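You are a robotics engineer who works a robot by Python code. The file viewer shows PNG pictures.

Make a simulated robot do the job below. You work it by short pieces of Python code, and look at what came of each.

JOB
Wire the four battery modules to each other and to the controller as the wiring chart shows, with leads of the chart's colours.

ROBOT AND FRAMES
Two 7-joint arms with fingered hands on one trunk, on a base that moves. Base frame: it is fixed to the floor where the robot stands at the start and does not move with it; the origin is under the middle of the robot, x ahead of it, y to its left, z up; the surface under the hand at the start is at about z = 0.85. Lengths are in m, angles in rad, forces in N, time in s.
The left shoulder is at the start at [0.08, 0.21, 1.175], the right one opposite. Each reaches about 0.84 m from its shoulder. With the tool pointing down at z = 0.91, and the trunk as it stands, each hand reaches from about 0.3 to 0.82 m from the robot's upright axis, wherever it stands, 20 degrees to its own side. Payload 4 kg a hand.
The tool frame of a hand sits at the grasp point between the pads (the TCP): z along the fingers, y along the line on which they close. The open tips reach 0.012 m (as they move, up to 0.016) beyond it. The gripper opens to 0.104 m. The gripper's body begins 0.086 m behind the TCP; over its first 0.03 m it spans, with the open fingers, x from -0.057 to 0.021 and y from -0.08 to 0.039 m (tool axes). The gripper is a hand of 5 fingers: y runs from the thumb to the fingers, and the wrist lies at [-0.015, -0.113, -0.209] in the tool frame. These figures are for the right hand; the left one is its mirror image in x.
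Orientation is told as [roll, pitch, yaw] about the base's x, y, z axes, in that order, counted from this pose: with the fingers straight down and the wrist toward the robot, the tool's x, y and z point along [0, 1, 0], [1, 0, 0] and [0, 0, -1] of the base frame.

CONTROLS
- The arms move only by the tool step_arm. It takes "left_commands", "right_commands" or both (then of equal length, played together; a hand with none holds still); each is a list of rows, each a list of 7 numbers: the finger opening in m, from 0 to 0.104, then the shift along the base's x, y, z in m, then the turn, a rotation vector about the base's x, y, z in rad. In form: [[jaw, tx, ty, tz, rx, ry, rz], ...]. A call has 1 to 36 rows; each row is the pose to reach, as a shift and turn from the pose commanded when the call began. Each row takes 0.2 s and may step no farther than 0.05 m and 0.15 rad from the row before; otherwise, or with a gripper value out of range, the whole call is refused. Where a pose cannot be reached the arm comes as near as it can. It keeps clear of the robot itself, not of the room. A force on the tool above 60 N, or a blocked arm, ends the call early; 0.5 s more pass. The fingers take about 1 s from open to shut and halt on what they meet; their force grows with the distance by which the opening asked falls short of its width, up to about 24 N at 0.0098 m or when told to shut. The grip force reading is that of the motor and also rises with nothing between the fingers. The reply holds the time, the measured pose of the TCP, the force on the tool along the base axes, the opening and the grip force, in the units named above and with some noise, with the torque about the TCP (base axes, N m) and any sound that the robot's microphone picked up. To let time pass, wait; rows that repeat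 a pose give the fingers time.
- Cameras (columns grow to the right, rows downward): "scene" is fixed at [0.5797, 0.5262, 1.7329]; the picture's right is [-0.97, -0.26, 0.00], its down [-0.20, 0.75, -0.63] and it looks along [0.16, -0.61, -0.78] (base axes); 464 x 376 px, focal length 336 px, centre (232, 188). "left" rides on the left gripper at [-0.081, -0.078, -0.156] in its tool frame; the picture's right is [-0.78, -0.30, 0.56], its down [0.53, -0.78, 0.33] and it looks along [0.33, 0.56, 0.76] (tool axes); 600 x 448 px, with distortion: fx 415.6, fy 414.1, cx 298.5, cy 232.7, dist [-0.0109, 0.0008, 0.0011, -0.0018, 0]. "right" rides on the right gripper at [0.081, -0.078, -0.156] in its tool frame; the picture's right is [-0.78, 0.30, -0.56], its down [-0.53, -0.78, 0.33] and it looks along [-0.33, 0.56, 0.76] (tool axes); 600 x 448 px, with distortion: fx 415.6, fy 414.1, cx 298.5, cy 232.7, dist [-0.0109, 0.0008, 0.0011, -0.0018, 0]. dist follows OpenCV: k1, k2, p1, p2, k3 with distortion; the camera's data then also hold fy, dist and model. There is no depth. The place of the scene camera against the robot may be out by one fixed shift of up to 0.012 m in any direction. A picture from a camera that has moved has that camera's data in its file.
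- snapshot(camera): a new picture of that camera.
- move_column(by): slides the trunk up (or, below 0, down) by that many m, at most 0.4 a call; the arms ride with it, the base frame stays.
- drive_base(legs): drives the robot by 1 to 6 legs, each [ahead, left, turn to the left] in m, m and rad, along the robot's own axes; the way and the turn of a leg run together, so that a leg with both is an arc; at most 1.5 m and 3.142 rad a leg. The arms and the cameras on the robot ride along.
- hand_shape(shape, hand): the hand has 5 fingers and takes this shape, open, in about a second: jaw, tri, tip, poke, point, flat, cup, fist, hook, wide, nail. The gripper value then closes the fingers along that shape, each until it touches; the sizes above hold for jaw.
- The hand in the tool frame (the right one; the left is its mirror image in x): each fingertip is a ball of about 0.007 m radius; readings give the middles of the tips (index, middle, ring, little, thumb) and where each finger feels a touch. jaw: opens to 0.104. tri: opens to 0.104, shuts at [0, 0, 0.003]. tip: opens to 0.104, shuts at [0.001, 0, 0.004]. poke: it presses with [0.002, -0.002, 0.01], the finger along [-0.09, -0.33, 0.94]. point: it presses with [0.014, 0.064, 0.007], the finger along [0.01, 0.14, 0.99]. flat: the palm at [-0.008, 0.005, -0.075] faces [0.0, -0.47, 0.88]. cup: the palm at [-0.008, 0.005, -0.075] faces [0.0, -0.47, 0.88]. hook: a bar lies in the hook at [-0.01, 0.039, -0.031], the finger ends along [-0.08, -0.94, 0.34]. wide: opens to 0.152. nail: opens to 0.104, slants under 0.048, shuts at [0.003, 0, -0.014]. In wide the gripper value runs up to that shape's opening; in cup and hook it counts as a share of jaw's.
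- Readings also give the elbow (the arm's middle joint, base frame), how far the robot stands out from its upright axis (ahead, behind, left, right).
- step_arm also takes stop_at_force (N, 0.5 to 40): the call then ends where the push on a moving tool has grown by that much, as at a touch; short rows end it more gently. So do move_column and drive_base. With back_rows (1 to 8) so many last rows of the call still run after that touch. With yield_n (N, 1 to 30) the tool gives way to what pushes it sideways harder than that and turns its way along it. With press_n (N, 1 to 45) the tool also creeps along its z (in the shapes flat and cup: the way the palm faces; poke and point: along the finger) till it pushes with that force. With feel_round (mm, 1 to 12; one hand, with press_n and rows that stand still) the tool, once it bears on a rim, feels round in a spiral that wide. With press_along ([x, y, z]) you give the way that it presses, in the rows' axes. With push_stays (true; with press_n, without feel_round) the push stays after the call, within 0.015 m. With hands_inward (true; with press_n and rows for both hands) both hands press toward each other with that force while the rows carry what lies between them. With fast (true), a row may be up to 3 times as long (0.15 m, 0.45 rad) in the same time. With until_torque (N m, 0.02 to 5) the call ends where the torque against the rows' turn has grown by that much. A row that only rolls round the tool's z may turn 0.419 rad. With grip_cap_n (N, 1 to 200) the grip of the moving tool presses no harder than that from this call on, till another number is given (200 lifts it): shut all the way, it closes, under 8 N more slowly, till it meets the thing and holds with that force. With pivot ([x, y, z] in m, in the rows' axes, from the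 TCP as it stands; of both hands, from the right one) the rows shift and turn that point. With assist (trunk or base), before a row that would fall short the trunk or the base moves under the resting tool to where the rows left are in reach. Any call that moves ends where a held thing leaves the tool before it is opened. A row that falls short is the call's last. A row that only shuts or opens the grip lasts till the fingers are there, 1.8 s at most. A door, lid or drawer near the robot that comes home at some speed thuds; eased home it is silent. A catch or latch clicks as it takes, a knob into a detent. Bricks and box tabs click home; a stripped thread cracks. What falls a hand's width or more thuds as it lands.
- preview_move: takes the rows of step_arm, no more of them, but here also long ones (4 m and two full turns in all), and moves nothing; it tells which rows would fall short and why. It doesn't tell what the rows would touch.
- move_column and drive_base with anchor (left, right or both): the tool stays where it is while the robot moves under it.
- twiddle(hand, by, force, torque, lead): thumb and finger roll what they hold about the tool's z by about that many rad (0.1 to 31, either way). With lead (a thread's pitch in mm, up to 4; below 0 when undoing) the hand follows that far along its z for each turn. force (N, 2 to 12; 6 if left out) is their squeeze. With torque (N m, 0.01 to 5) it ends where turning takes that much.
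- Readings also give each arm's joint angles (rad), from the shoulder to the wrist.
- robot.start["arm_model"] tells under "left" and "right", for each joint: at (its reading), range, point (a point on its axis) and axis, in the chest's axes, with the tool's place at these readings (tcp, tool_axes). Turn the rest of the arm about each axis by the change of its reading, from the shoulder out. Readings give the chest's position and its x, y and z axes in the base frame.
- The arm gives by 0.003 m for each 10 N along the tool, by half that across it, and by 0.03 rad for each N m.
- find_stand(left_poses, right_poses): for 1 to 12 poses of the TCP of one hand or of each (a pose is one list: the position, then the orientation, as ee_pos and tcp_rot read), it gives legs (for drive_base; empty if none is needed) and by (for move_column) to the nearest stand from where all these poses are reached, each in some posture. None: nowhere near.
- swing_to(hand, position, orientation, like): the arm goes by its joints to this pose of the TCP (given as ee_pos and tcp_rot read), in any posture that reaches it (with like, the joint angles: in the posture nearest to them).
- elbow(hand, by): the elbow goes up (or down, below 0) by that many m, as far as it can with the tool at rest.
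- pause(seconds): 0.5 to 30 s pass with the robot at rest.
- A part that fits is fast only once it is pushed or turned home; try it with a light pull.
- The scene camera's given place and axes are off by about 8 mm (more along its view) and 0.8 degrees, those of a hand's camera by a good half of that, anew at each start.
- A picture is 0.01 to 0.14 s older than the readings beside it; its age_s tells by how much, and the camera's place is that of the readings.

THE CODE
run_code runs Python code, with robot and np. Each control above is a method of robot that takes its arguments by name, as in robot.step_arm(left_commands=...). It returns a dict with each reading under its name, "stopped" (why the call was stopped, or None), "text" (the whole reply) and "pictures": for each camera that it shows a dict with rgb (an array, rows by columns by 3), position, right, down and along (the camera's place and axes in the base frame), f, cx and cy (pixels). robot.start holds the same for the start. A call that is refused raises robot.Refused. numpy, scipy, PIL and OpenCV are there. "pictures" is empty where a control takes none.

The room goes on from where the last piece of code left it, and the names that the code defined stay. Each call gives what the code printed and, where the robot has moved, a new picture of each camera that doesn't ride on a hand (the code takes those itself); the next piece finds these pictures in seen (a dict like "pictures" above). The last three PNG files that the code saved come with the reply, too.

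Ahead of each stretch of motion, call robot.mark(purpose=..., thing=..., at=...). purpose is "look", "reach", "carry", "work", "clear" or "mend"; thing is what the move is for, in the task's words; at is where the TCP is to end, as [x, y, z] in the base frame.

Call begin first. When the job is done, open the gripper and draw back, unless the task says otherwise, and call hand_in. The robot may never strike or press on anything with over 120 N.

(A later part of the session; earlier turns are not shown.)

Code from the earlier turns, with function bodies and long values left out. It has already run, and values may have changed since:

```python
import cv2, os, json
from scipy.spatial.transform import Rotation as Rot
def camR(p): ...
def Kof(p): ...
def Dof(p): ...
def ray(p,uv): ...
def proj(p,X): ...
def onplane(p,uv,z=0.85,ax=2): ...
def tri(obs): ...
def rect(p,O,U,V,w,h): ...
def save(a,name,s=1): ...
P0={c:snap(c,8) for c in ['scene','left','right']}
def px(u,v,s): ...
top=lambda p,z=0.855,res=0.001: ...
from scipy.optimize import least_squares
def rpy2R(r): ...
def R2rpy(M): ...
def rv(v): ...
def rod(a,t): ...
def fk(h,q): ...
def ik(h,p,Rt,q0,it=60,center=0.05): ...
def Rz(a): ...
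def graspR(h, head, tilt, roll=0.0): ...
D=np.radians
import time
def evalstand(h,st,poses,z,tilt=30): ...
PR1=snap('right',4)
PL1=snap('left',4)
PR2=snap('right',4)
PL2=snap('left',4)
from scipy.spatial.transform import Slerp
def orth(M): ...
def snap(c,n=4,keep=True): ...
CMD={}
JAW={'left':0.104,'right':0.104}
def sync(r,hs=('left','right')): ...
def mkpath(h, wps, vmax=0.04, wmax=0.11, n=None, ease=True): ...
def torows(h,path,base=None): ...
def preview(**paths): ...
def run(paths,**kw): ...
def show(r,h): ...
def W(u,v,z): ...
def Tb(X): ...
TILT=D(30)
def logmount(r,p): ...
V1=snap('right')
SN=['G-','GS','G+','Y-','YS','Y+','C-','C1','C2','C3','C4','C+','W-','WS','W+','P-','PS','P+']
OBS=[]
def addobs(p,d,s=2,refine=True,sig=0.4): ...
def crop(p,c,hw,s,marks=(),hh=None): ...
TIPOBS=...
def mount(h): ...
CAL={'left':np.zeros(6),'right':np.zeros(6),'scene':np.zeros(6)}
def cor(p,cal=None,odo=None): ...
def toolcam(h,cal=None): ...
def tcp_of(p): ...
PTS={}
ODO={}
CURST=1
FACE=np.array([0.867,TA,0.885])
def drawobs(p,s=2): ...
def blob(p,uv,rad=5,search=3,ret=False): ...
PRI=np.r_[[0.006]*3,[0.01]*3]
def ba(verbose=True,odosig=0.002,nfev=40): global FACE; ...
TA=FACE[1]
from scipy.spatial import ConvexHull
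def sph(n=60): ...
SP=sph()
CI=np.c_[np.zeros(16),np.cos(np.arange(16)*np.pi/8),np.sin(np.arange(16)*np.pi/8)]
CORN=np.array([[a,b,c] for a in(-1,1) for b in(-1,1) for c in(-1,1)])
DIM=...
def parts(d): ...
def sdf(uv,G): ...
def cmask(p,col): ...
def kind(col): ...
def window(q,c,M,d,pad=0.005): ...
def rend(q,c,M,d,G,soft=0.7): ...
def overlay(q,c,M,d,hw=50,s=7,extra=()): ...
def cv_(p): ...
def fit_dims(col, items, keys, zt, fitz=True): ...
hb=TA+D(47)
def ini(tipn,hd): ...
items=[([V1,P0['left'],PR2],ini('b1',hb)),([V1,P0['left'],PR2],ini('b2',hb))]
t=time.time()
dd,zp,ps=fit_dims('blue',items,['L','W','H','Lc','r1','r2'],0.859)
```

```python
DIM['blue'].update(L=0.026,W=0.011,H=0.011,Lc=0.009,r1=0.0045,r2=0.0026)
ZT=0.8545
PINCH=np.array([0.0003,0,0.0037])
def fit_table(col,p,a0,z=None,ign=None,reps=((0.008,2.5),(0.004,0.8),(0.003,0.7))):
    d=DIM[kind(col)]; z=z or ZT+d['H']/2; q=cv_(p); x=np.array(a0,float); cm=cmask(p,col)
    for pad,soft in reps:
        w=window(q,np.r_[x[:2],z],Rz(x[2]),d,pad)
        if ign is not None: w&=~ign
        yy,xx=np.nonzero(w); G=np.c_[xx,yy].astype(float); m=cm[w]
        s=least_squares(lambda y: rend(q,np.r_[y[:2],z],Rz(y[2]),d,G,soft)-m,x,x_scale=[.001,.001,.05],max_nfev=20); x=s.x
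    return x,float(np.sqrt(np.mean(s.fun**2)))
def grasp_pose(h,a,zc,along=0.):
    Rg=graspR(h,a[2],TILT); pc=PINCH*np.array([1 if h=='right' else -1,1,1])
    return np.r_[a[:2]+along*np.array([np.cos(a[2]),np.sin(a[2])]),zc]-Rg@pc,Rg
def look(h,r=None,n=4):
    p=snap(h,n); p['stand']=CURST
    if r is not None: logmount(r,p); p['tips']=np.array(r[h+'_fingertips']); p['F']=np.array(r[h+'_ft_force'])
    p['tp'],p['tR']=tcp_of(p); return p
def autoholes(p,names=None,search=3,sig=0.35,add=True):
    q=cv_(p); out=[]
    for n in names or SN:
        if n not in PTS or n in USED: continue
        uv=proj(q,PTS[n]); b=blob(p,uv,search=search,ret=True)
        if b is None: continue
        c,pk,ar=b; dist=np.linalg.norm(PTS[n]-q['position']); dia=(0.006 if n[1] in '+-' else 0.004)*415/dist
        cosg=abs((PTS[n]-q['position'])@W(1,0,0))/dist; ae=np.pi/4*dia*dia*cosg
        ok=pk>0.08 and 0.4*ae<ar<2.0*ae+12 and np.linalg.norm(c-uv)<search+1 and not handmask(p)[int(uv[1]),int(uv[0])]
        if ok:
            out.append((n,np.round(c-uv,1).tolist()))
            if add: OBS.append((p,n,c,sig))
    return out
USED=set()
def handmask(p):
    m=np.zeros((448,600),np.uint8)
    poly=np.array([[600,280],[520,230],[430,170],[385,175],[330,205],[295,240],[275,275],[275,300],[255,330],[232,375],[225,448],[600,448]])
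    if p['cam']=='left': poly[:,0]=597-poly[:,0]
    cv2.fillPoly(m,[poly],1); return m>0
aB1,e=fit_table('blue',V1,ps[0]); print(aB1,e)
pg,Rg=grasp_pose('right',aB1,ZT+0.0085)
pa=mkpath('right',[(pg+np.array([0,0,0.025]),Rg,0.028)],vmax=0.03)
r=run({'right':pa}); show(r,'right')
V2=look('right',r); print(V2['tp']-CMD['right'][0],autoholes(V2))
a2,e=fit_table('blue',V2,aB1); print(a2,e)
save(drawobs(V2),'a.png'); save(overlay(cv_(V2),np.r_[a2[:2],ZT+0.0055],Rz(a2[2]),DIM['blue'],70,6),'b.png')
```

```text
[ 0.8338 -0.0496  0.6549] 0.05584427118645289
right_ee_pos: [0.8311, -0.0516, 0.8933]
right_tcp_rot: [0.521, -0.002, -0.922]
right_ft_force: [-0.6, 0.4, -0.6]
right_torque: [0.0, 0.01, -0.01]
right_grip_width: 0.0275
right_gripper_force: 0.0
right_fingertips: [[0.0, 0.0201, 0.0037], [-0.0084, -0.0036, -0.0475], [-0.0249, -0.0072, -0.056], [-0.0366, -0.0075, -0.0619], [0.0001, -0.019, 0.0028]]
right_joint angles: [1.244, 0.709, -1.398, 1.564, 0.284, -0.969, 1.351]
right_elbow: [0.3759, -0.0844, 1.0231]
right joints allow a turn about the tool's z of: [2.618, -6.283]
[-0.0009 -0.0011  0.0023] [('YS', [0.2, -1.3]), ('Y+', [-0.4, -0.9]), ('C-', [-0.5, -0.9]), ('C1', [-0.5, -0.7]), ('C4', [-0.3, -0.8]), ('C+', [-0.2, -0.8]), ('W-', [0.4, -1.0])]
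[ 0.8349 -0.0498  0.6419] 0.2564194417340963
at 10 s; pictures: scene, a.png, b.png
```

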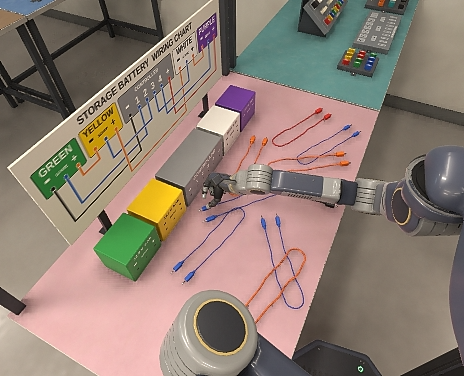

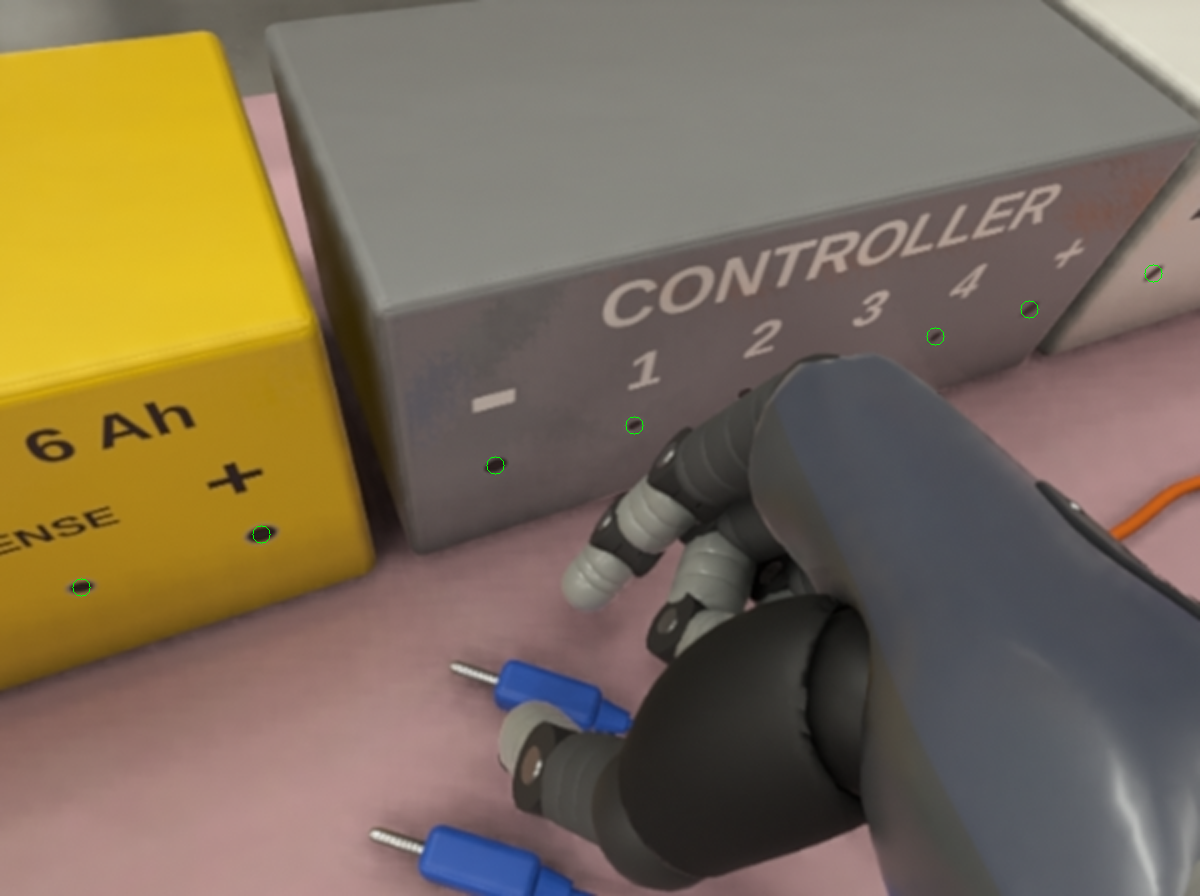

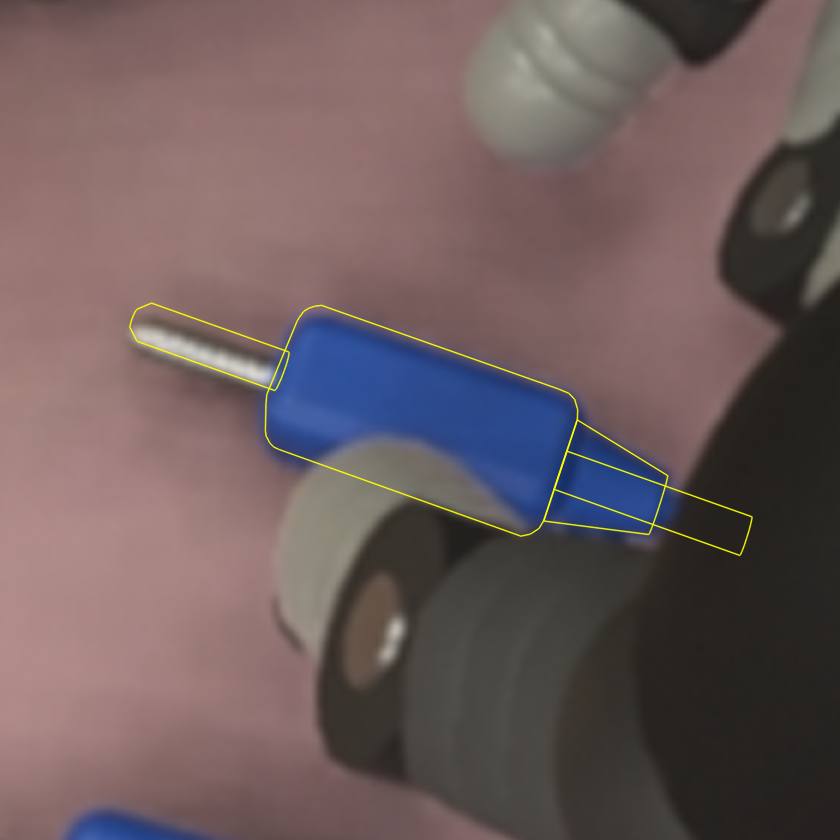

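```python
ba(verbose=False); TA=FACE[1]; print(CAL,FACE)
dd,zp,ps=fit_dims('blue',[([V1,P0['left'],PR2],aB1),([V1,P0['left'],PR2],ps[1])],['Lc'],0.86); print(zp,ps); aB1,aB2=ps
ZT=zp-0.0055
pg,Rg=grasp_pose('right',aB1,ZT+0.007)
off=V2['tp']-CMD['right'][0]; off[2]=0
zs=[0.016,0.010,0.006,0.004,0.003,0.002,0.001,0,-0.001,-0.002,-0.003,-0.004,-0.005,-0.006,-0.007]
pa=[(pg-off+np.array([0,0,z]),Rg,0.028) for z in zs]
r=run({'right':pa},stop_at_force=2.5); show(r,'right'); print(pg)
V3=look('right',r); print(V3['tp'],autoholes(V3))
save(overlay(cv_(V3),np.r_[aB1[:2],ZT+0.0055],Rz(aB1[2]),DIM['blue'],70,6),'b.png')
```

```text
{'left': array([ 0.0013, -0.0003, -0.0045, -0.0086, -0.0019,  0.0085]), 'right': array([ 0.0029, -0.0072, -0.0018, -0.0105, -0.0093,  0.0057]), 'scene': array([-0., -0., -0.,  0.,  0.,  0.])} [ 0.88   -0.2015  0.8932]
0.8601747921290639 [[ 0.8338 -0.0493  0.6515]
 [ 0.8088 -0.0136  0.6886]]
STOPPED stopped in row 15 (right hand): the force on the tool changed by as much as was asked; the commanded pose now lies on the row's line, as far along as the tool got
right_ee_pos: [0.8308, -0.0495, 0.8624]
right_tcp_rot: [0.521, 0.0, -0.922]
right_ft_force: [0.5, -0.3, -0.6]
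right_torque: [0.01, -0.01, -0.01]
right_grip_width: 0.0261
right_gripper_force: 0.0
right_fingertips: [[0.0, 0.0213, 0.0038], [-0.0084, -0.0036, -0.0475], [-0.0249, -0.0072, -0.056], [-0.0366, -0.0075, -0.0619], [-0.0003, -0.0224, 0.0031]]
right_touch: [-, -, -, -, [-0.005, -0.0235, 0.0119]]
right_joint angles: [1.246, 0.668, -1.428, 1.497, 0.239, -0.892, 1.363]
right_elbow: [0.3689, -0.0736, 1.0123]
right joints allow a turn about the tool's z of: [2.618, -2.793]
stopped in row 15 (right hand): the force on the tool changed by as much as was asked; the commanded pose now lies on the row's line, as far along as the tool got
[ 0.8321 -0.0506  0.8647]
[ 0.8315 -0.0498  0.8627] [('YS', [-0.3, 1.9]), ('Y+', [-0.4, 2.1]), ('C-', [-1.0, 2.1]), ('C1', [-1.1, 2.3]), ('C2', [-1.2, 2.2]), ('C3', [-1.2, 2.2]), ('C4', [-0.8, 2.1]), ('C+', [-0.9, 2.1])]
at 14 s; pictures: scene, b.png
```

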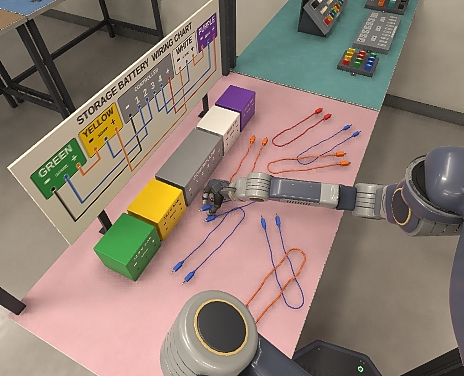

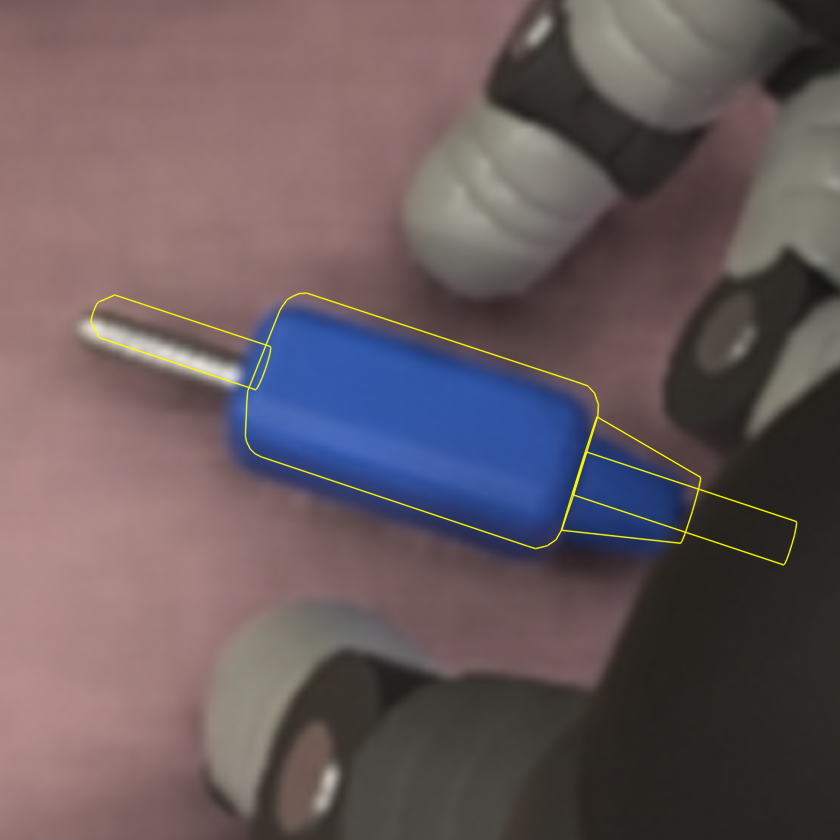

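```python
V3b=look('right'); print(V3b['tp'],autoholes(V3b,add=False))
p0,Ra=CMD['right']
r=robot.step_arm(right_commands=[[0,0,0,0,0,0,0]]); JAW['right']=0; show(r,'right')
V4=look('right',r); print(V4['tp'],autoholes(V4,add=False))
save(overlay(cv_(V4),np.r_[aB1[:2],ZT+0.0055],Rz(aB1[2]),DIM['blue'],70,6),'b.png')
```

```text
[ 0.8315 -0.0498  0.8627] [('YS', [-0.3, 1.9]), ('Y+', [-0.4, 2.1]), ('C-', [-0.9, 2.1]), ('C1', [-1.1, 2.3]), ('C2', [-1.2, 2.2]), ('C3', [-1.2, 2.2]), ('C4', [-0.9, 2.1]), ('C+', [-0.9, 2.1])]
right_ee_pos: [0.8304, -0.05, 0.8613]
right_tcp_rot: [0.525, 0.0, -0.922]
right_ft_force: [0.3, -0.1, 1.4]
right_mean force: [-0.1, 0.29, 1.27]
right_torque: [0.03, -0.02, 0.01]
right_grip_width: 0.0054
right_gripper_force: 11.0
right_fingertips: [[0.0021, 0.0093, 0.0038], [-0.0083, -0.0024, -0.0569], [-0.0244, -0.006, -0.0636], [-0.036, -0.0063, -0.0687], [0.0014, -0.0135, 0.0032]]
right_touch: [[0.0019, 0.005, 0.0042], -, -, -, [0.0011, -0.0081, 0.0041]]
right_joint angles: [1.25, 0.665, -1.428, 1.497, 0.237, -0.888, 1.361]
right_elbow: [0.3683, -0.0741, 1.0146]
right joints allow a turn about the tool's z of: [2.618, -2.793]
[ 0.8304 -0.051   0.8625] [('YS', [3.7, 1.5]), ('Y+', [1.6, 1.9]), ('C-', [2.4, 1.7]), ('C1', [2.2, 1.9]), ('C2', [1.9, 1.8]), ('C3', [1.8, 1.9]), ('C4', [2.1, 1.8]), ('C+', [1.8, 1.8])]
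at 16 s; pictures: scene, b.png
```

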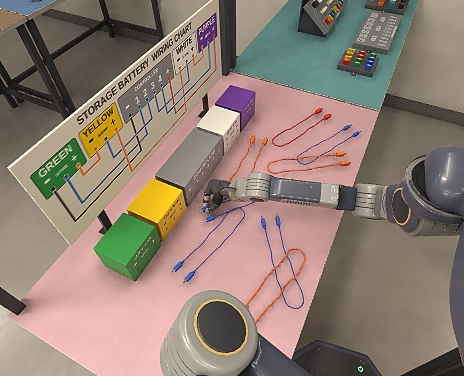

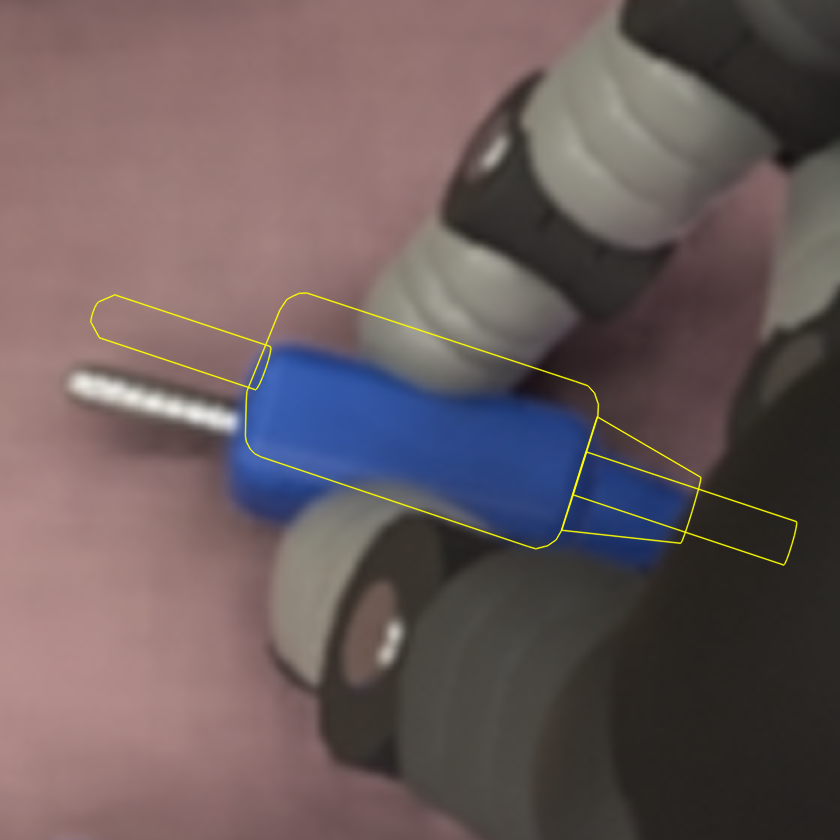

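```python
from scipy.sparse import lil_matrix
autoholes(V4)
VS=np.r_[[0.0006]*3,[0.0018]*3]
def vcor(q,v):
    # small pose offset about the grasp point
    q=dict(q); M=camR(q); pv=q['position']+M.T@np.array([0,0.035,0.19]); Z=rv(v[3:])
    q['position']=Z@(q['position']-pv)+pv+v[:3]; q['right'],q['down'],q['along']=M@Z.T; return q
def cv_(p):
    q=cor(p); return vcor(q,p['v']) if 'v' in p else q
ZPRI={n:(0.8555,0.0006) for n in('a1','a2','b1','b2','c1')}
def ba(verbose=True,nfev=30):
    global FACE,TA
    names=sorted({o[1] for o in OBS})
    for n in names:
        if n not in PTS:
            ob=[(cv_(o[0]),o[2]) for o in OBS if o[1]==n]
            PTS[n]=tri(ob)[0] if len(ob)>1 else onplane(*ob[0],FACE[2])
    groups={}
    for o in OBS: groups.setdefault(id(o[0]),[]).append(o)
    gs=list(groups.values()); cams=['left','right']; k0=15+6*len(gs); ix={n:k0+3*i for i,n in enumerate(names)}
    x0=np.r_[CAL['left'],CAL['right'],FACE,np.concatenate([g[0][0].get('v',np.zeros(6)) for g in gs]),np.concatenate([PTS[n] for n in names])]
    mts={h:mount(h) for h in cams}; blocks=[]
    for i,g in enumerate(gs):
        p=g[0][0]; ci=6*cams.index(p['cam']); cols=np.r_[ci:ci+6,15+6*i:21+6*i,np.concatenate([np.arange(ix[o[1]],ix[o[1]]+3) for o in g])]
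        uv=np.array([o[2] for o in g]); sg=np.array([o[3] for o in g])[:,None]
        blocks.append((cols,lambda y,p=p,uv=uv,sg=sg:np.r_[((proj(vcor(cor(p,{p['cam']:y[:6]}),y[6:12]),y[12:].reshape(-1,3))-uv)/sg).ravel(),y[6:12]/VS]))
    for h,X,uv,sg in TIPOBS:
        p=dict(P0[h]); p['position']=mts[h][0]; p['right'],p['down'],p['along']=mts[h][1]; ci=6*cams.index(h)
        blocks.append((np.r_[ci:ci+6],lambda y,p=p,X=X,uv=uv,sg=sg:(proj(cor(p,{p['cam']:y}),np.array(X))-uv)/sg))
    blocks.append((np.r_[0:12],lambda y:y/np.r_[PRI,PRI]))
    for n in names:
        if n in SN: blocks.append((np.r_[12:15,ix[n]:ix[n]+3],lambda y:np.array([(y[3]*np.cos(y[1])+y[4]*np.sin(y[1])-y[0])/0.0002,(y[5]-y[2])/0.0002])))
        if n in ZPRI: blocks.append((np.r_[ix[n]+2:ix[n]+3],lambda y,n=n:(y-ZPRI[n][0])/ZPRI[n][1]))
    for a,b in (('G-','GS'),('GS','G+'),('Y-','YS'),('YS','Y+'),('W-','WS'),('WS','W+'),('P-','PS'),('PS','P+')):
        if a in ix and b in ix: blocks.append((np.r_[ix[a]:ix[a]+3,ix[b]:ix[b]+3],lambda y:np.array([(np.linalg.norm(y[:3]-y[3:])-0.04)/0.0003])))
    res=lambda x:np.concatenate([f(x[c]) for c,f in blocks])
    def jac(x):
        out=[]
        for c,f in blocks:
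            y=x[c]; r0=f(y); J=np.zeros((len(r0),len(x)))
            for j in range(len(c)):
                y2=y.copy(); y2[j]+=1e-6; J[:,c[j]]+=(f(y2)-r0)/1e-6
            out.append(J)
        return np.vstack(out)
    s=least_squares(res,x0,jac,loss='soft_l1',f_scale=2.5,max_nfev=nfev,ftol=1e-5); x=s.x
    CAL['left']=x[:6];CAL['right']=x[6:12];FACE=x[12:15];TA=FACE[1]
    for i,g in enumerate(gs): g[0][0]['v']=x[15+6*i:21+6*i]
    for n in names: PTS[n]=x[ix[n]:ix[n]+3]
    if verbose:
        for i,g in enumerate(gs):
            rr=blocks[i][1](x[blocks[i][0]]); print(g[0][0]['cam'][0],g[0][0]['stand'],len(g),np.round(np.sqrt((rr[:-6]**2).mean()),2),np.round(rr[-6:],1))
        print([np.round(f(x[c]),1).tolist() for c,f in blocks[len(gs):len(gs)+len(TIPOBS)]])
        sd=np.sqrt(np.diag(np.linalg.inv(s.jac.T@s.jac))); print('CAL',x[:12],'\nsd',sd[:15],'\nFACE',FACE,np.degrees(TA),'cost',s.cost)
        for n in SN+[n for n in names if n not in SN]:
            if n in ix: print(n,Tb(PTS[n]),end=' | ')
        print()
ba()
```

```text
l 1 1 0.61 [ 0.1 -0.7  0.3 -0.9 -0.2 -0.2]
l 0 11 0.36 [ 0.1  0.6 -0.4  0.5  0.2  0.5]
r 0 12 0.4 [-0.1 -0.1 -0.1 -0.1  0.1  0.3]
r 1 15 0.27 [ 0.2 -0.   0.5  0.1 -0.5 -0.3]
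r 1 15 0.18 [-0.4 -0.4 -0.4 -0.2  0.2 -0.4]
r 0 11 0.15 [-0.  -0.3  0.2 -0.1 -0.3 -0.5]
l 0 8 0.22 [-0.2 -0.   0.   0.2  0.  -0.3]
r 1 7 0.16 [-0.6  0.3 -0.8  0.5  0.  -0.1]
r 1 8 0.34 [-0.2 -0.6  0.5 -0.3 -0.   0.4]
r 1 8 0.74 [ 1.2  1.3 -0.1  0.1  0.1  0.9]
[[-0.4, -0.6], [0.1, 0.8], [0.2, -1.1], [0.6, 1.1], [-0.7, -0.9]]
CAL [ 0.0011 -0.0004 -0.002  -0.0069 -0.0034  0.0047  0.0039 -0.0069  0.0005 -0.0092 -0.005   0.0077] 
sd [0.0011 0.0011 0.0016 0.0031 0.0031 0.002  0.0006 0.0007 0.0011 0.0017 0.0014 0.002  0.0007 0.0023 0.001 ] 
FACE [ 0.8811 -0.2     0.8893] -11.46054099475533 cost 21.387497614650446
G- [0.8811 0.3916 0.8893] | GS [0.881  0.3516 0.8893] | G+ [0.8811 0.3116 0.8893] | Y- [0.8811 0.2519 0.8893] | YS [0.8811 0.2119 0.8893] | Y+ [0.8811 0.1721 0.8893] | C- [0.8811 0.1123 0.8893] | C1 [0.881  0.0713 0.8893] | C2 [0.881  0.0354 0.8893] | C3 [ 0.881  -0.0006  0.8892] | C4 [ 0.8811 -0.0365  0.8893] | C+ [ 0.8811 -0.0774  0.8893] | W- [ 0.881  -0.1374  0.8893] | WS [ 0.881  -0.1774  0.8893] | W+ [ 0.8811 -0.2174  0.8893] | P- [ 0.8811 -0.2772  0.8893] | PS [ 0.8811 -0.3172  0.8893] | a1 [0.8072 0.3521 0.8555] | a2 [0.7629 0.3643 0.8555] | b1 [0.8452 0.137  0.8553] | b2 [0.8124 0.1677 0.8556] | c1 [0.6578 0.0669 0.8557] |
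at 16 s; pictures: none, as the robot has not moved
```

```python
ZT=0.850
def true_tcp(p):
    q=cv_(p); tc=toolcam(p['cam']); Rt=camR(q).T@camR(tc); return q['position']-Rt@tc['position'],Rt
def locate(p,search=4):
    n0=len(OBS); p.pop('v',None); found=autoholes(p,search=search); ob=OBS[n0:]
    if ob:
        X=np.array([PTS[o[1]] for o in ob]); uv=np.array([o[2] for o in ob]); q=cor(p)
        s=least_squares(lambda v:np.r_[((proj(vcor(q,v),X)-uv)/0.3).ravel(),v/VS],np.zeros(6),loss='soft_l1',f_scale=2,x_scale=VS); p['v']=s.x
        e=proj(cv_(p),X)-uv; bad=np.abs(e).max(1)>1.0
        OBS[n0:]=[o for o,b in zip(ob,bad) if not b]
        return [(o[1],np.round(a,1).tolist()) for o,a in zip(ob,e)],np.round(s.x/VS,1)
    return [],None
def occl(p,col):
    # grey or dark pixels near the fingers hide the plug
    a=cv2.GaussianBlur(p['rgb'],(0,0),0.6).astype(float); s=a.sum(2)+15
    gray=(np.abs(a[...,0]-a[...,1])/s<0.022)&((a[...,1]-a[...,2])/s>-0.005)&((a[...,1]-a[...,2])/s<0.08)
    gray=cv2.morphologyEx(gray.astype(np.uint8),cv2.MORPH_OPEN,np.ones((4,4),np.uint8))
    return cv2.dilate(gray,np.ones((7,7),np.uint8))>0
def nominal_inhand(h): return graspR(h,0,TILT).T
def fit_hand(p,col,c0,M0,sig_p=(0.002,0.0006,0.002),sig_r=(0.05,0.15,0.03),ign=None,tip=None,reps=((0.005,2.0),(0.003,0.7),(0.0025,0.7)),nsig=0.6):
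    # c0,M0: prior plug pose in the tool frame; sig_p, sig_r along the plug's own axes
    h=p['cam']; d=DIM[kind(col)]; q=toolcam(h); q['rgb']=p['rgb']; cm=cmask(p,col); x=np.zeros(6); sg=np.r_[sig_p,sig_r]
    ig=occl(p,col) if ign is None else ign
    pose=lambda y:(c0+M0@y[:3],M0@rv(y[3:]))
    for pad,soft in reps:
        w=window(q,*pose(x),d,pad)&~ig; yy,xx=np.nonzero(w); G=np.c_[xx,yy].astype(float); m=cm[w]
        def res(y):
            c,M=pose(y); o=[(rend(q,c,M,d,G,soft)-m)/nsig,y/sg]
            if tip is not None: o.append((proj(q,c+M[:,0]*(d['L']/2+d['Lp']))-tip)/0.6)
            return np.concatenate(o)
        s=least_squares(res,x,x_scale=sg,max_nfev=25); x=s.x
    c,M=pose(x); q2=dict(q); im=p['rgb'].copy(); edge=cv2.morphologyEx(ig.astype(np.uint8),cv2.MORPH_GRADIENT,np.array([[0,1],[1,1]],np.uint8))>0
    im[edge]=(im[edge]*0.6+np.array([0,100,0])).astype(np.uint8); q2['rgb']=im
    return c,M,x,q2
tp,tR=true_tcp(V4); print(tp)
c0=tR.T@(np.r_[aB1[:2],0.8555]-tp); M0=tR.T@Rz(aB1[2]); print(c0)
c,M,x,q=fit_hand(V4,'blue',c0,M0,sig_p=(0.003,0.004,0.0005),sig_r=(0.03,0.02,0.2)); print(c,x,np.degrees(x[3:]))
save(overlay(q,c,M,DIM['blue'],60,8),'a.png')
c2,M2,x,q=fit_hand(V4,'blue',c0,M0,sig_p=(0.003,0.004,0.004),sig_r=(0.2,0.2,0.2)); print(c2,x,np.degrees(x[3:]))
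save(overlay(q,c2,M2,DIM['blue'],60,8),'b.png')
HELD=(c,M)
```

```text
[ 0.8311 -0.0502  0.8624]
[-0.0011  0.0008  0.0073]
[-0.0002 -0.001   0.0076] [ 0.001   0.0018  0.0002  0.0234 -0.0134  0.1086] [ 1.3434 -0.7676  6.2249]
[ 0.0009 -0.002   0.005 ] [ 0.0006  0.0028  0.0029  0.0127 -0.1879  0.1751] [  0.7299 -10.7646  10.0317]
at 16 s; pictures: a.png, b.png
```

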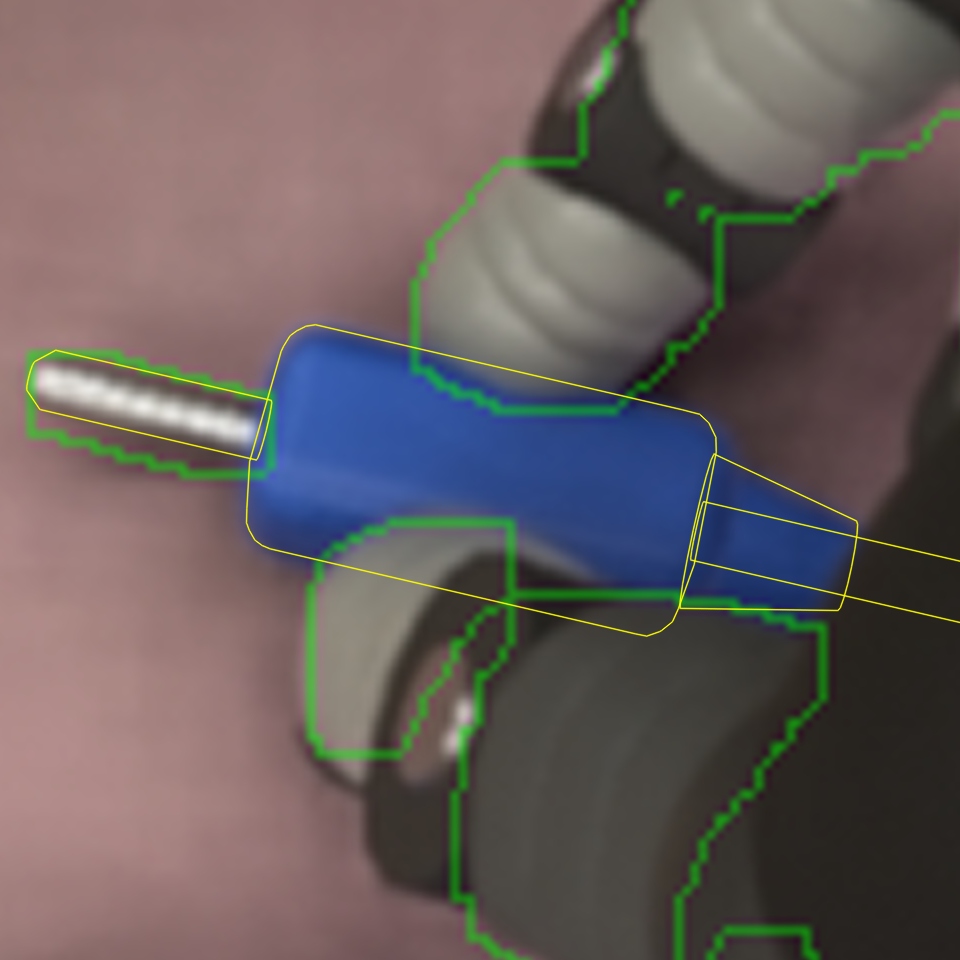

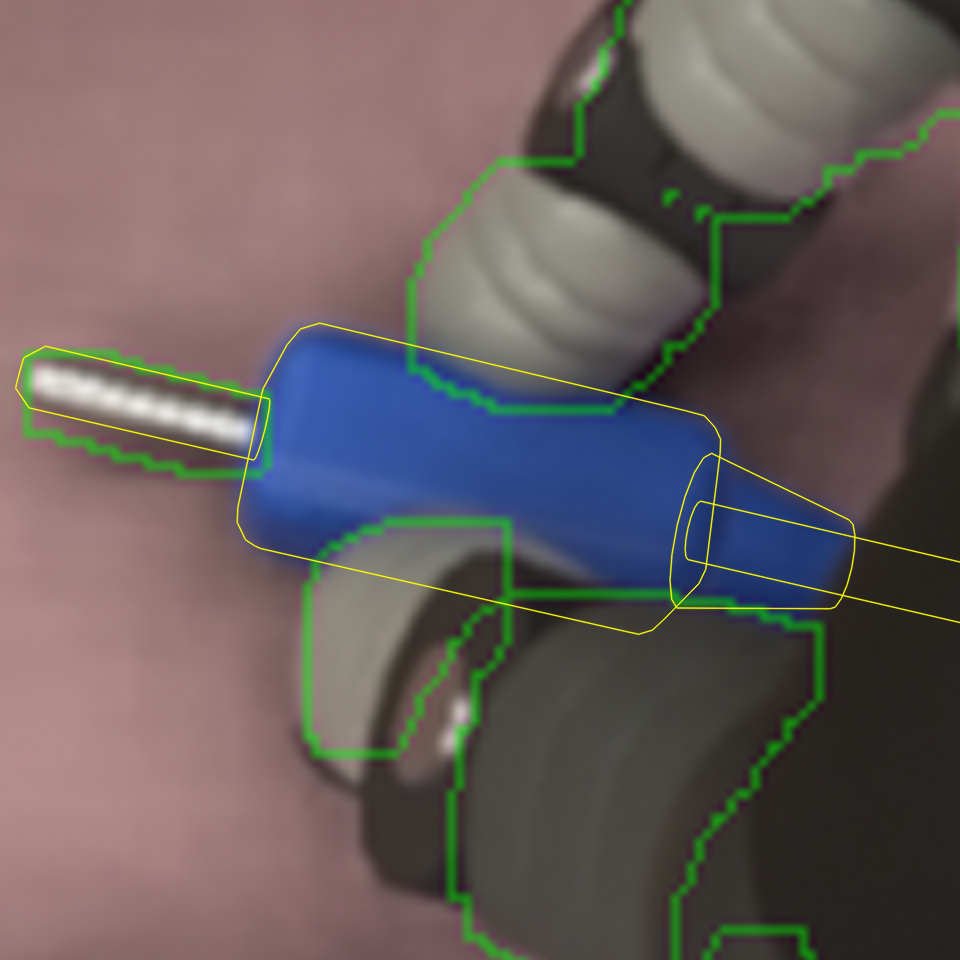

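```python
org=proj(toolcam('right'),c)-60
TH=np.array([(285,600),(325,535),(400,500),(480,505),(600,565),(700,580),(805,585),(845,500),(895,420),(960,300),(1300,300),(1300,1300),(285,1300)])/8+org
IX=np.array([(400,370),(480,412),(560,428),(640,418),(720,355),(960,100),(960,-100),(400,-100)])/8+org
def fingmask(h,dth=(0,0),dix=(0,0)):
    m=np.zeros((448,600),np.uint8)
    for P_,dd in ((TH,dth),(IX,dix)):
        cv2.fillPoly(m,[((P_+dd)*8).astype(np.int32)],1,shift=3)
    return m>0
IGN={('right','blue'):fingmask('right')}
c,M,x,q=fit_hand(V4,'blue',c0,M0,sig_p=(0.003,0.004,0.0005),sig_r=(0.03,0.02,0.2),ign=IGN['right','blue']); print(c,x,np.degrees(x[3:]))
HELD=(c,M)
def ins_pose(sock,gap,held,col):
    # TCP pose that puts the pin's tip 'gap' in front of the socket, in line with it
    d=DIM[kind(col)]; c,M=held; Rt=Rz(TA)@M.T
    cw=PTS[sock]-W(1,0,0)*(gap+d['L']/2+d['Lp']); return cw-Rt@c,Rt
pi_,Ri=ins_pose('C2',0.014,HELD,'blue')
p0,Ra=CMD['right']
pa=mkpath('right',[(p0+W(-0.003,-0.003,0.025),Ra,0),(pi_+W(-0.012,0.02,0.008),Slerp([0,1],Rot.from_matrix([Ra,Ri]))(0.85).as_matrix(),0),(pi_,Ri,0)],vmax=0.025)
print(len(pa),preview(right=pa).split('\n')[0])
robot.mark(purpose="carry",thing="blue lead plug to controller socket 2",at=list(map(float,pi_)))
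r=run({'right':pa}); show(r,'right')
V5=look('right',r); print(locate(V5))
c,M,x,q=fit_hand(V5,'blue',*HELD,ign=IGN['right','blue']); print(c,x,np.degrees(x[3:]))
save(drawobs(V5),'a.png'); save(overlay(q,c,M,DIM['blue'],70,7),'b.png')
```

```text
[-0.     -0.001   0.0075] [ 0.001   0.0019  0.0004  0.0141 -0.0047  0.1093] [ 0.8069 -0.2676  6.2627]
11 every row is in reach
right_ee_pos: [0.8265, -0.131, 0.8951]
right_tcp_rot: [0.523, -0.016, -1.882]
right_ft_force: [0.6, 0.6, -0.5]
right_torque: [0.03, 0.01, 0.01]
right_grip_width: 0.004
right_gripper_force: 10.6
right_fingertips: [[0.0008, 0.0085, 0.0039], [-0.0086, -0.0017, -0.0587], [-0.0253, -0.0043, -0.0666], [-0.0364, -0.0065, -0.0709], [0.0012, -0.012, 0.0037]]
right_touch: [[0.001, 0.005, 0.0033], -, -, -, [0.0007, -0.0074, 0.0031]]
right_joint angles: [0.791, 0.745, -1.091, 1.292, -0.168, -1.581, 2.203]
right_elbow: [0.4596, -0.0522, 1.0228]
right joints allow a turn about the tool's z of: [1.396, -6.283]
([('C1', [-0.2, 0.3]), ('C2', [0.3, -1.5]), ('C3', [0.0, 0.2]), ('C4', [-0.0, -0.0]), ('C+', [0.0, 0.3]), ('W-', [-0.1, -0.1])], array([ 0.6,  0.7, -0.5,  0.6, -0.1, -0.1]))
[-0.0001 -0.0014  0.0063] [-0.0006  0.0005  0.001  -0.0288 -0.1923  0.0036] [ -1.6488 -11.0167   0.2036]
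at 19 s; pictures: scene, a.png, b.png
```

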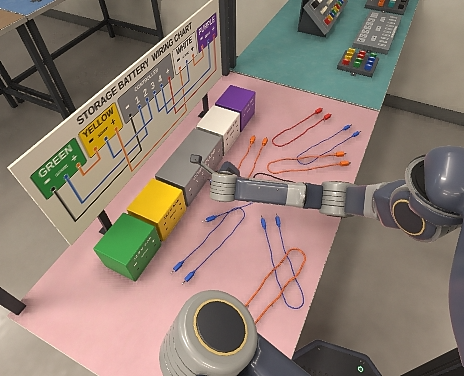

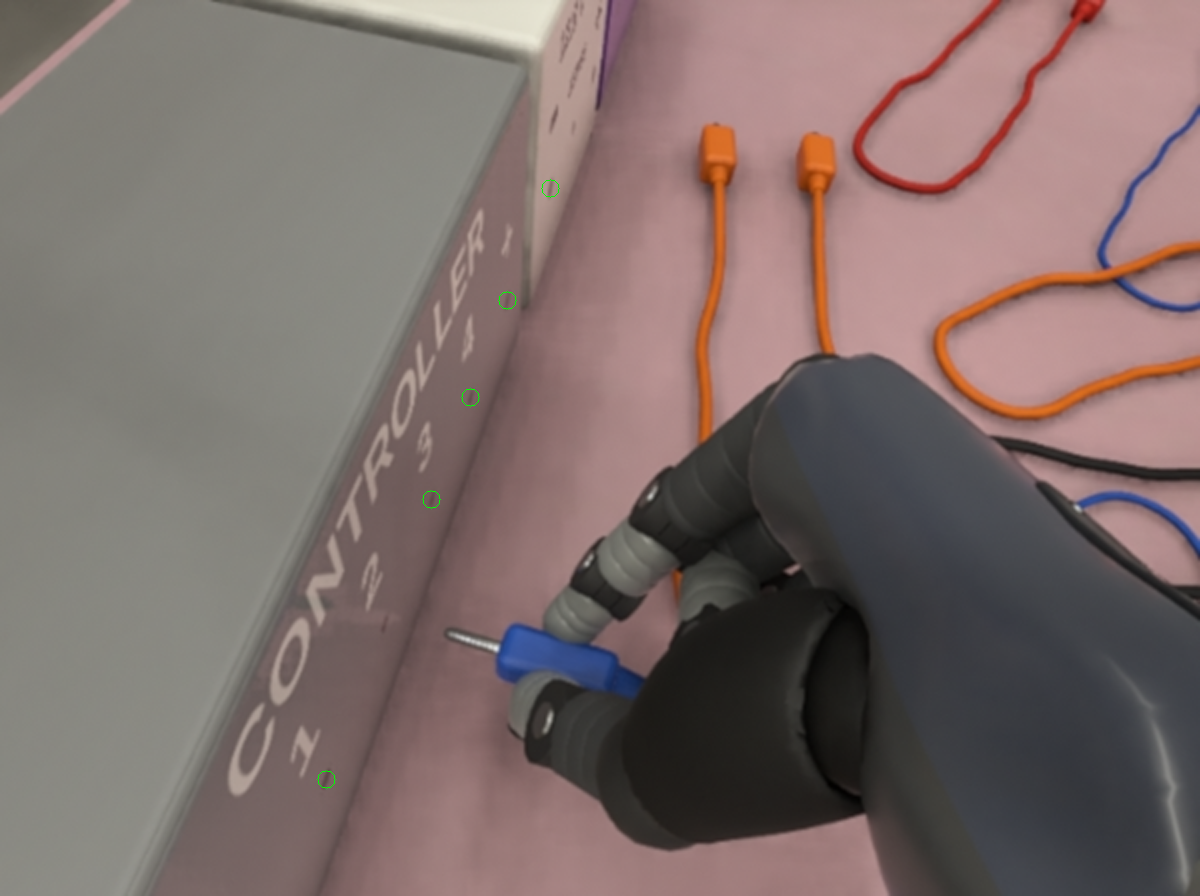

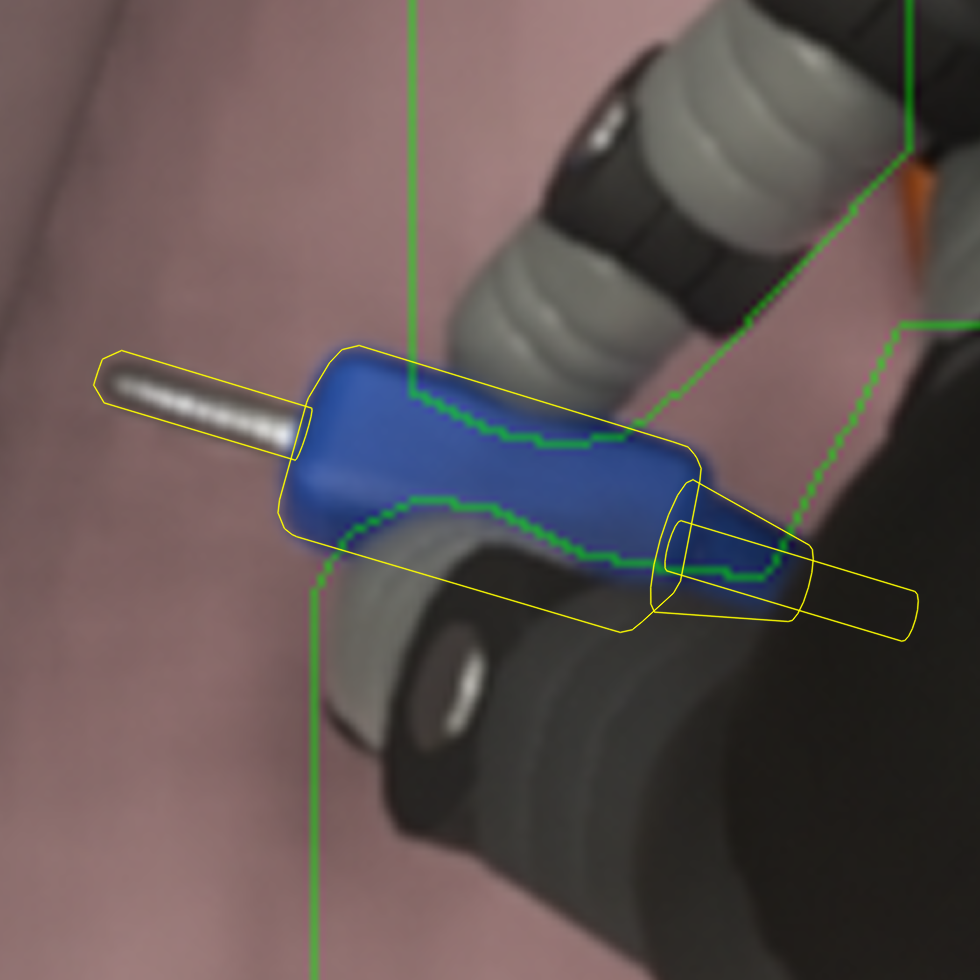

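```python
V5=look('right',r,n=10); print(locate(V5))
def enh(im):
    a=im.astype(float); b=cv2.GaussianBlur(a,(0,0),12); return np.clip((a+(a-b)*1.5)*1.35,0,255).astype(np.uint8)
save(np.vstack([enh(crop(V4,(272,328),60,10,hh=36)),enh(crop(V5,(272,328),60,10,hh=36))]),'a.png')
```

```text
([('C1', [-0.3, 0.2]), ('C2', [0.3, -1.5]), ('C3', [-0.0, 0.4]), ('C4', [-0.0, -0.1]), ('C+', [0.0, 0.2]), ('W-', [-0.1, -0.0])], array([ 0.6,  0.6, -0.5,  0.6, -0.1, -0.1]))
at 19 s; pictures: a.png
```

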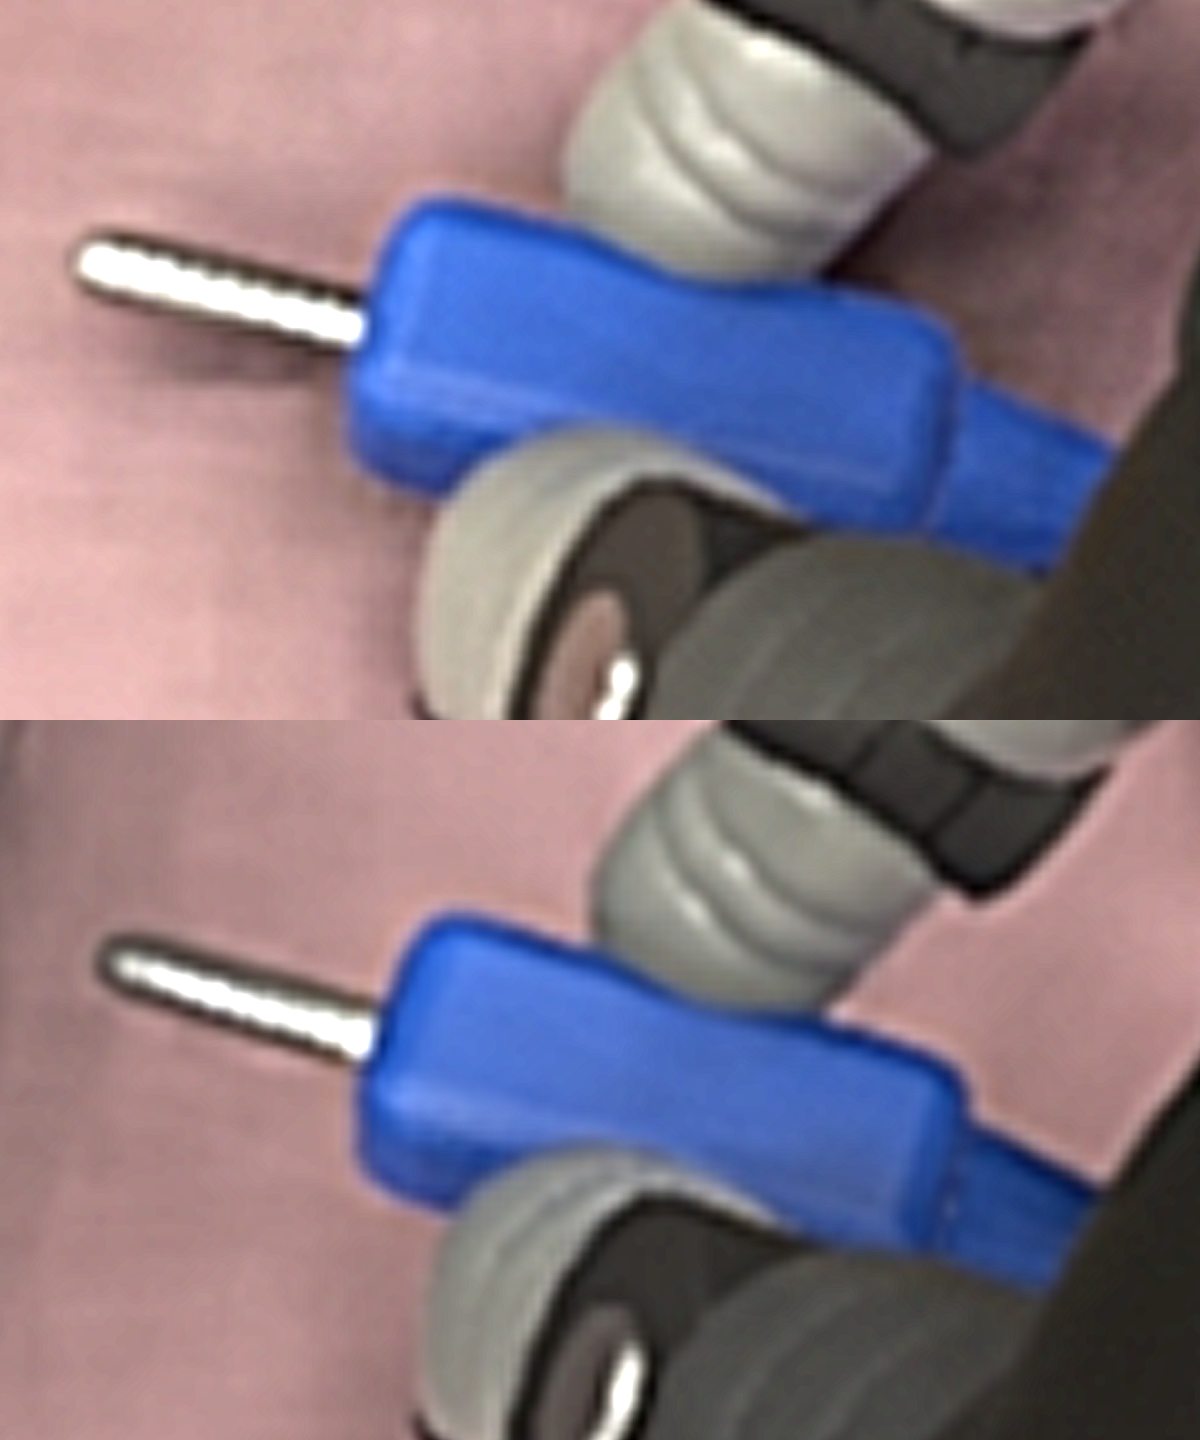

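```python
c,M,x,q=fit_hand(V5,'blue',*HELD,sig_p=(0.002,0.002,0.0003),sig_r=(0.02,0.012,0.1),ign=IGN['right','blue']); print(c,x,np.degrees(x[3:]))
HELD=(c,M)
def tipinfo(p,held,sock,col):
    d=DIM[kind(col)]; tp,tR=true_tcp(p); c,M=held; ax=Tb(tR@M[:,0]); tip=tp+tR@(c+M[:,0]*(d['L']/2+d['Lp']))
    return np.round(Tb(tip-PTS[sock])*1000,1),np.round(np.degrees([np.arctan2(ax[1],ax[0]),np.arcsin(ax[2])]),1)
print(tipinfo(V5,HELD,'C2','blue'))
def to_cmd(h,p,pose):
    # turn a wanted true pose into a commanded one, from the offset seen in view p
    tp,tR=true_tcp(p); cp,cR=CMD[h]; return pose[0]+(cp-tp),(cR@tR.T)@pose[1]
print('offset',CMD['right'][0]-true_tcp(V5)[0])
gaps=[0.011,0.008,0.005,0.003,0.0015,0,-0.0015,-0.003,-0.0045,-0.006,-0.0075,-0.009]
pa=[(*to_cmd('right',V5,ins_pose('C2',g,HELD,'blue')),0) for g in gaps]
robot.mark(purpose="work",thing="push blue plug into controller socket 2",at=list(map(float,ins_pose('C2',-0.014,HELD,'blue')[0])))
r=run({'right':pa},stop_at_force=3); show(r,'right')
V6=look('right',r); print(locate(V6))
c,M,x,q=fit_hand(V6,'blue',*HELD,sig_p=(0.002,0.002,0.0005),sig_r=(0.02,0.02,0.1),ign=IGN['right','blue']); print(c,x,np.degrees(x[3:]))
print(tipinfo(V6,(c,M),'C2','blue'))
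save(V6['rgb'],'a.png',2); save(enh(overlay(q,c,M,DIM['blue'],70,7,extra=[proj(cv_(V6),PTS['C2'])])),'b.png')
```

```text
[-0.0004 -0.001   0.0072] [-0.0005  0.      0.0001  0.002  -0.0039 -0.07  ] [ 0.1133 -0.2223 -4.0115]
(array([-14. ,  -2. ,  -0.5]), array([-3.9,  0.5]))
offset [-0.0004  0.0003  0.0008]
STOPPED stopped in row 12 (right hand): the force on the tool changed by as much as was asked; the commanded pose now lies on the row's line, as far along as the tool got
right_ee_pos: [0.8466, -0.1347, 0.8956]
right_tcp_rot: [0.515, -0.021, -1.814]
right_ft_force: [2.1, -0.4, 0.3]
right_torque: [0.0, 0.02, 0.01]
right_grip_width: 0.0045
right_gripper_force: 19.0
right_fingertips: [[0.0015, 0.0086, 0.0037], [-0.0086, -0.0017, -0.0587], [-0.0253, -0.0043, -0.0666], [-0.0364, -0.0065, -0.0709], [0.0017, -0.0112, 0.0026]]
right_touch: [[0.0027, 0.0052, 0.0041], -, -, -, [0.0026, -0.0072, 0.0026]]
right_joint angles: [0.771, 0.778, -1.075, 1.237, -0.141, -1.508, 2.145]
right_elbow: [0.4624, -0.059, 1.0286]
right joints allow a turn about the tool's z of: [1.571, -6.283]
stopped in row 12 (right hand): the force on the tool changed by as much as was asked; the commanded pose now lies on the row's line, as far along as the tool got
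([], None)
[ 0.0002 -0.0005  0.0072] [ 0.0005 -0.0005  0.0003 -0.0022 -0.0075 -0.0027] [-0.1275 -0.4288 -0.1545]
(array([ 5.5, -1. ,  1.3]), array([-0.1,  0.5]))
at 22 s; pictures: scene, a.png, b.png
```

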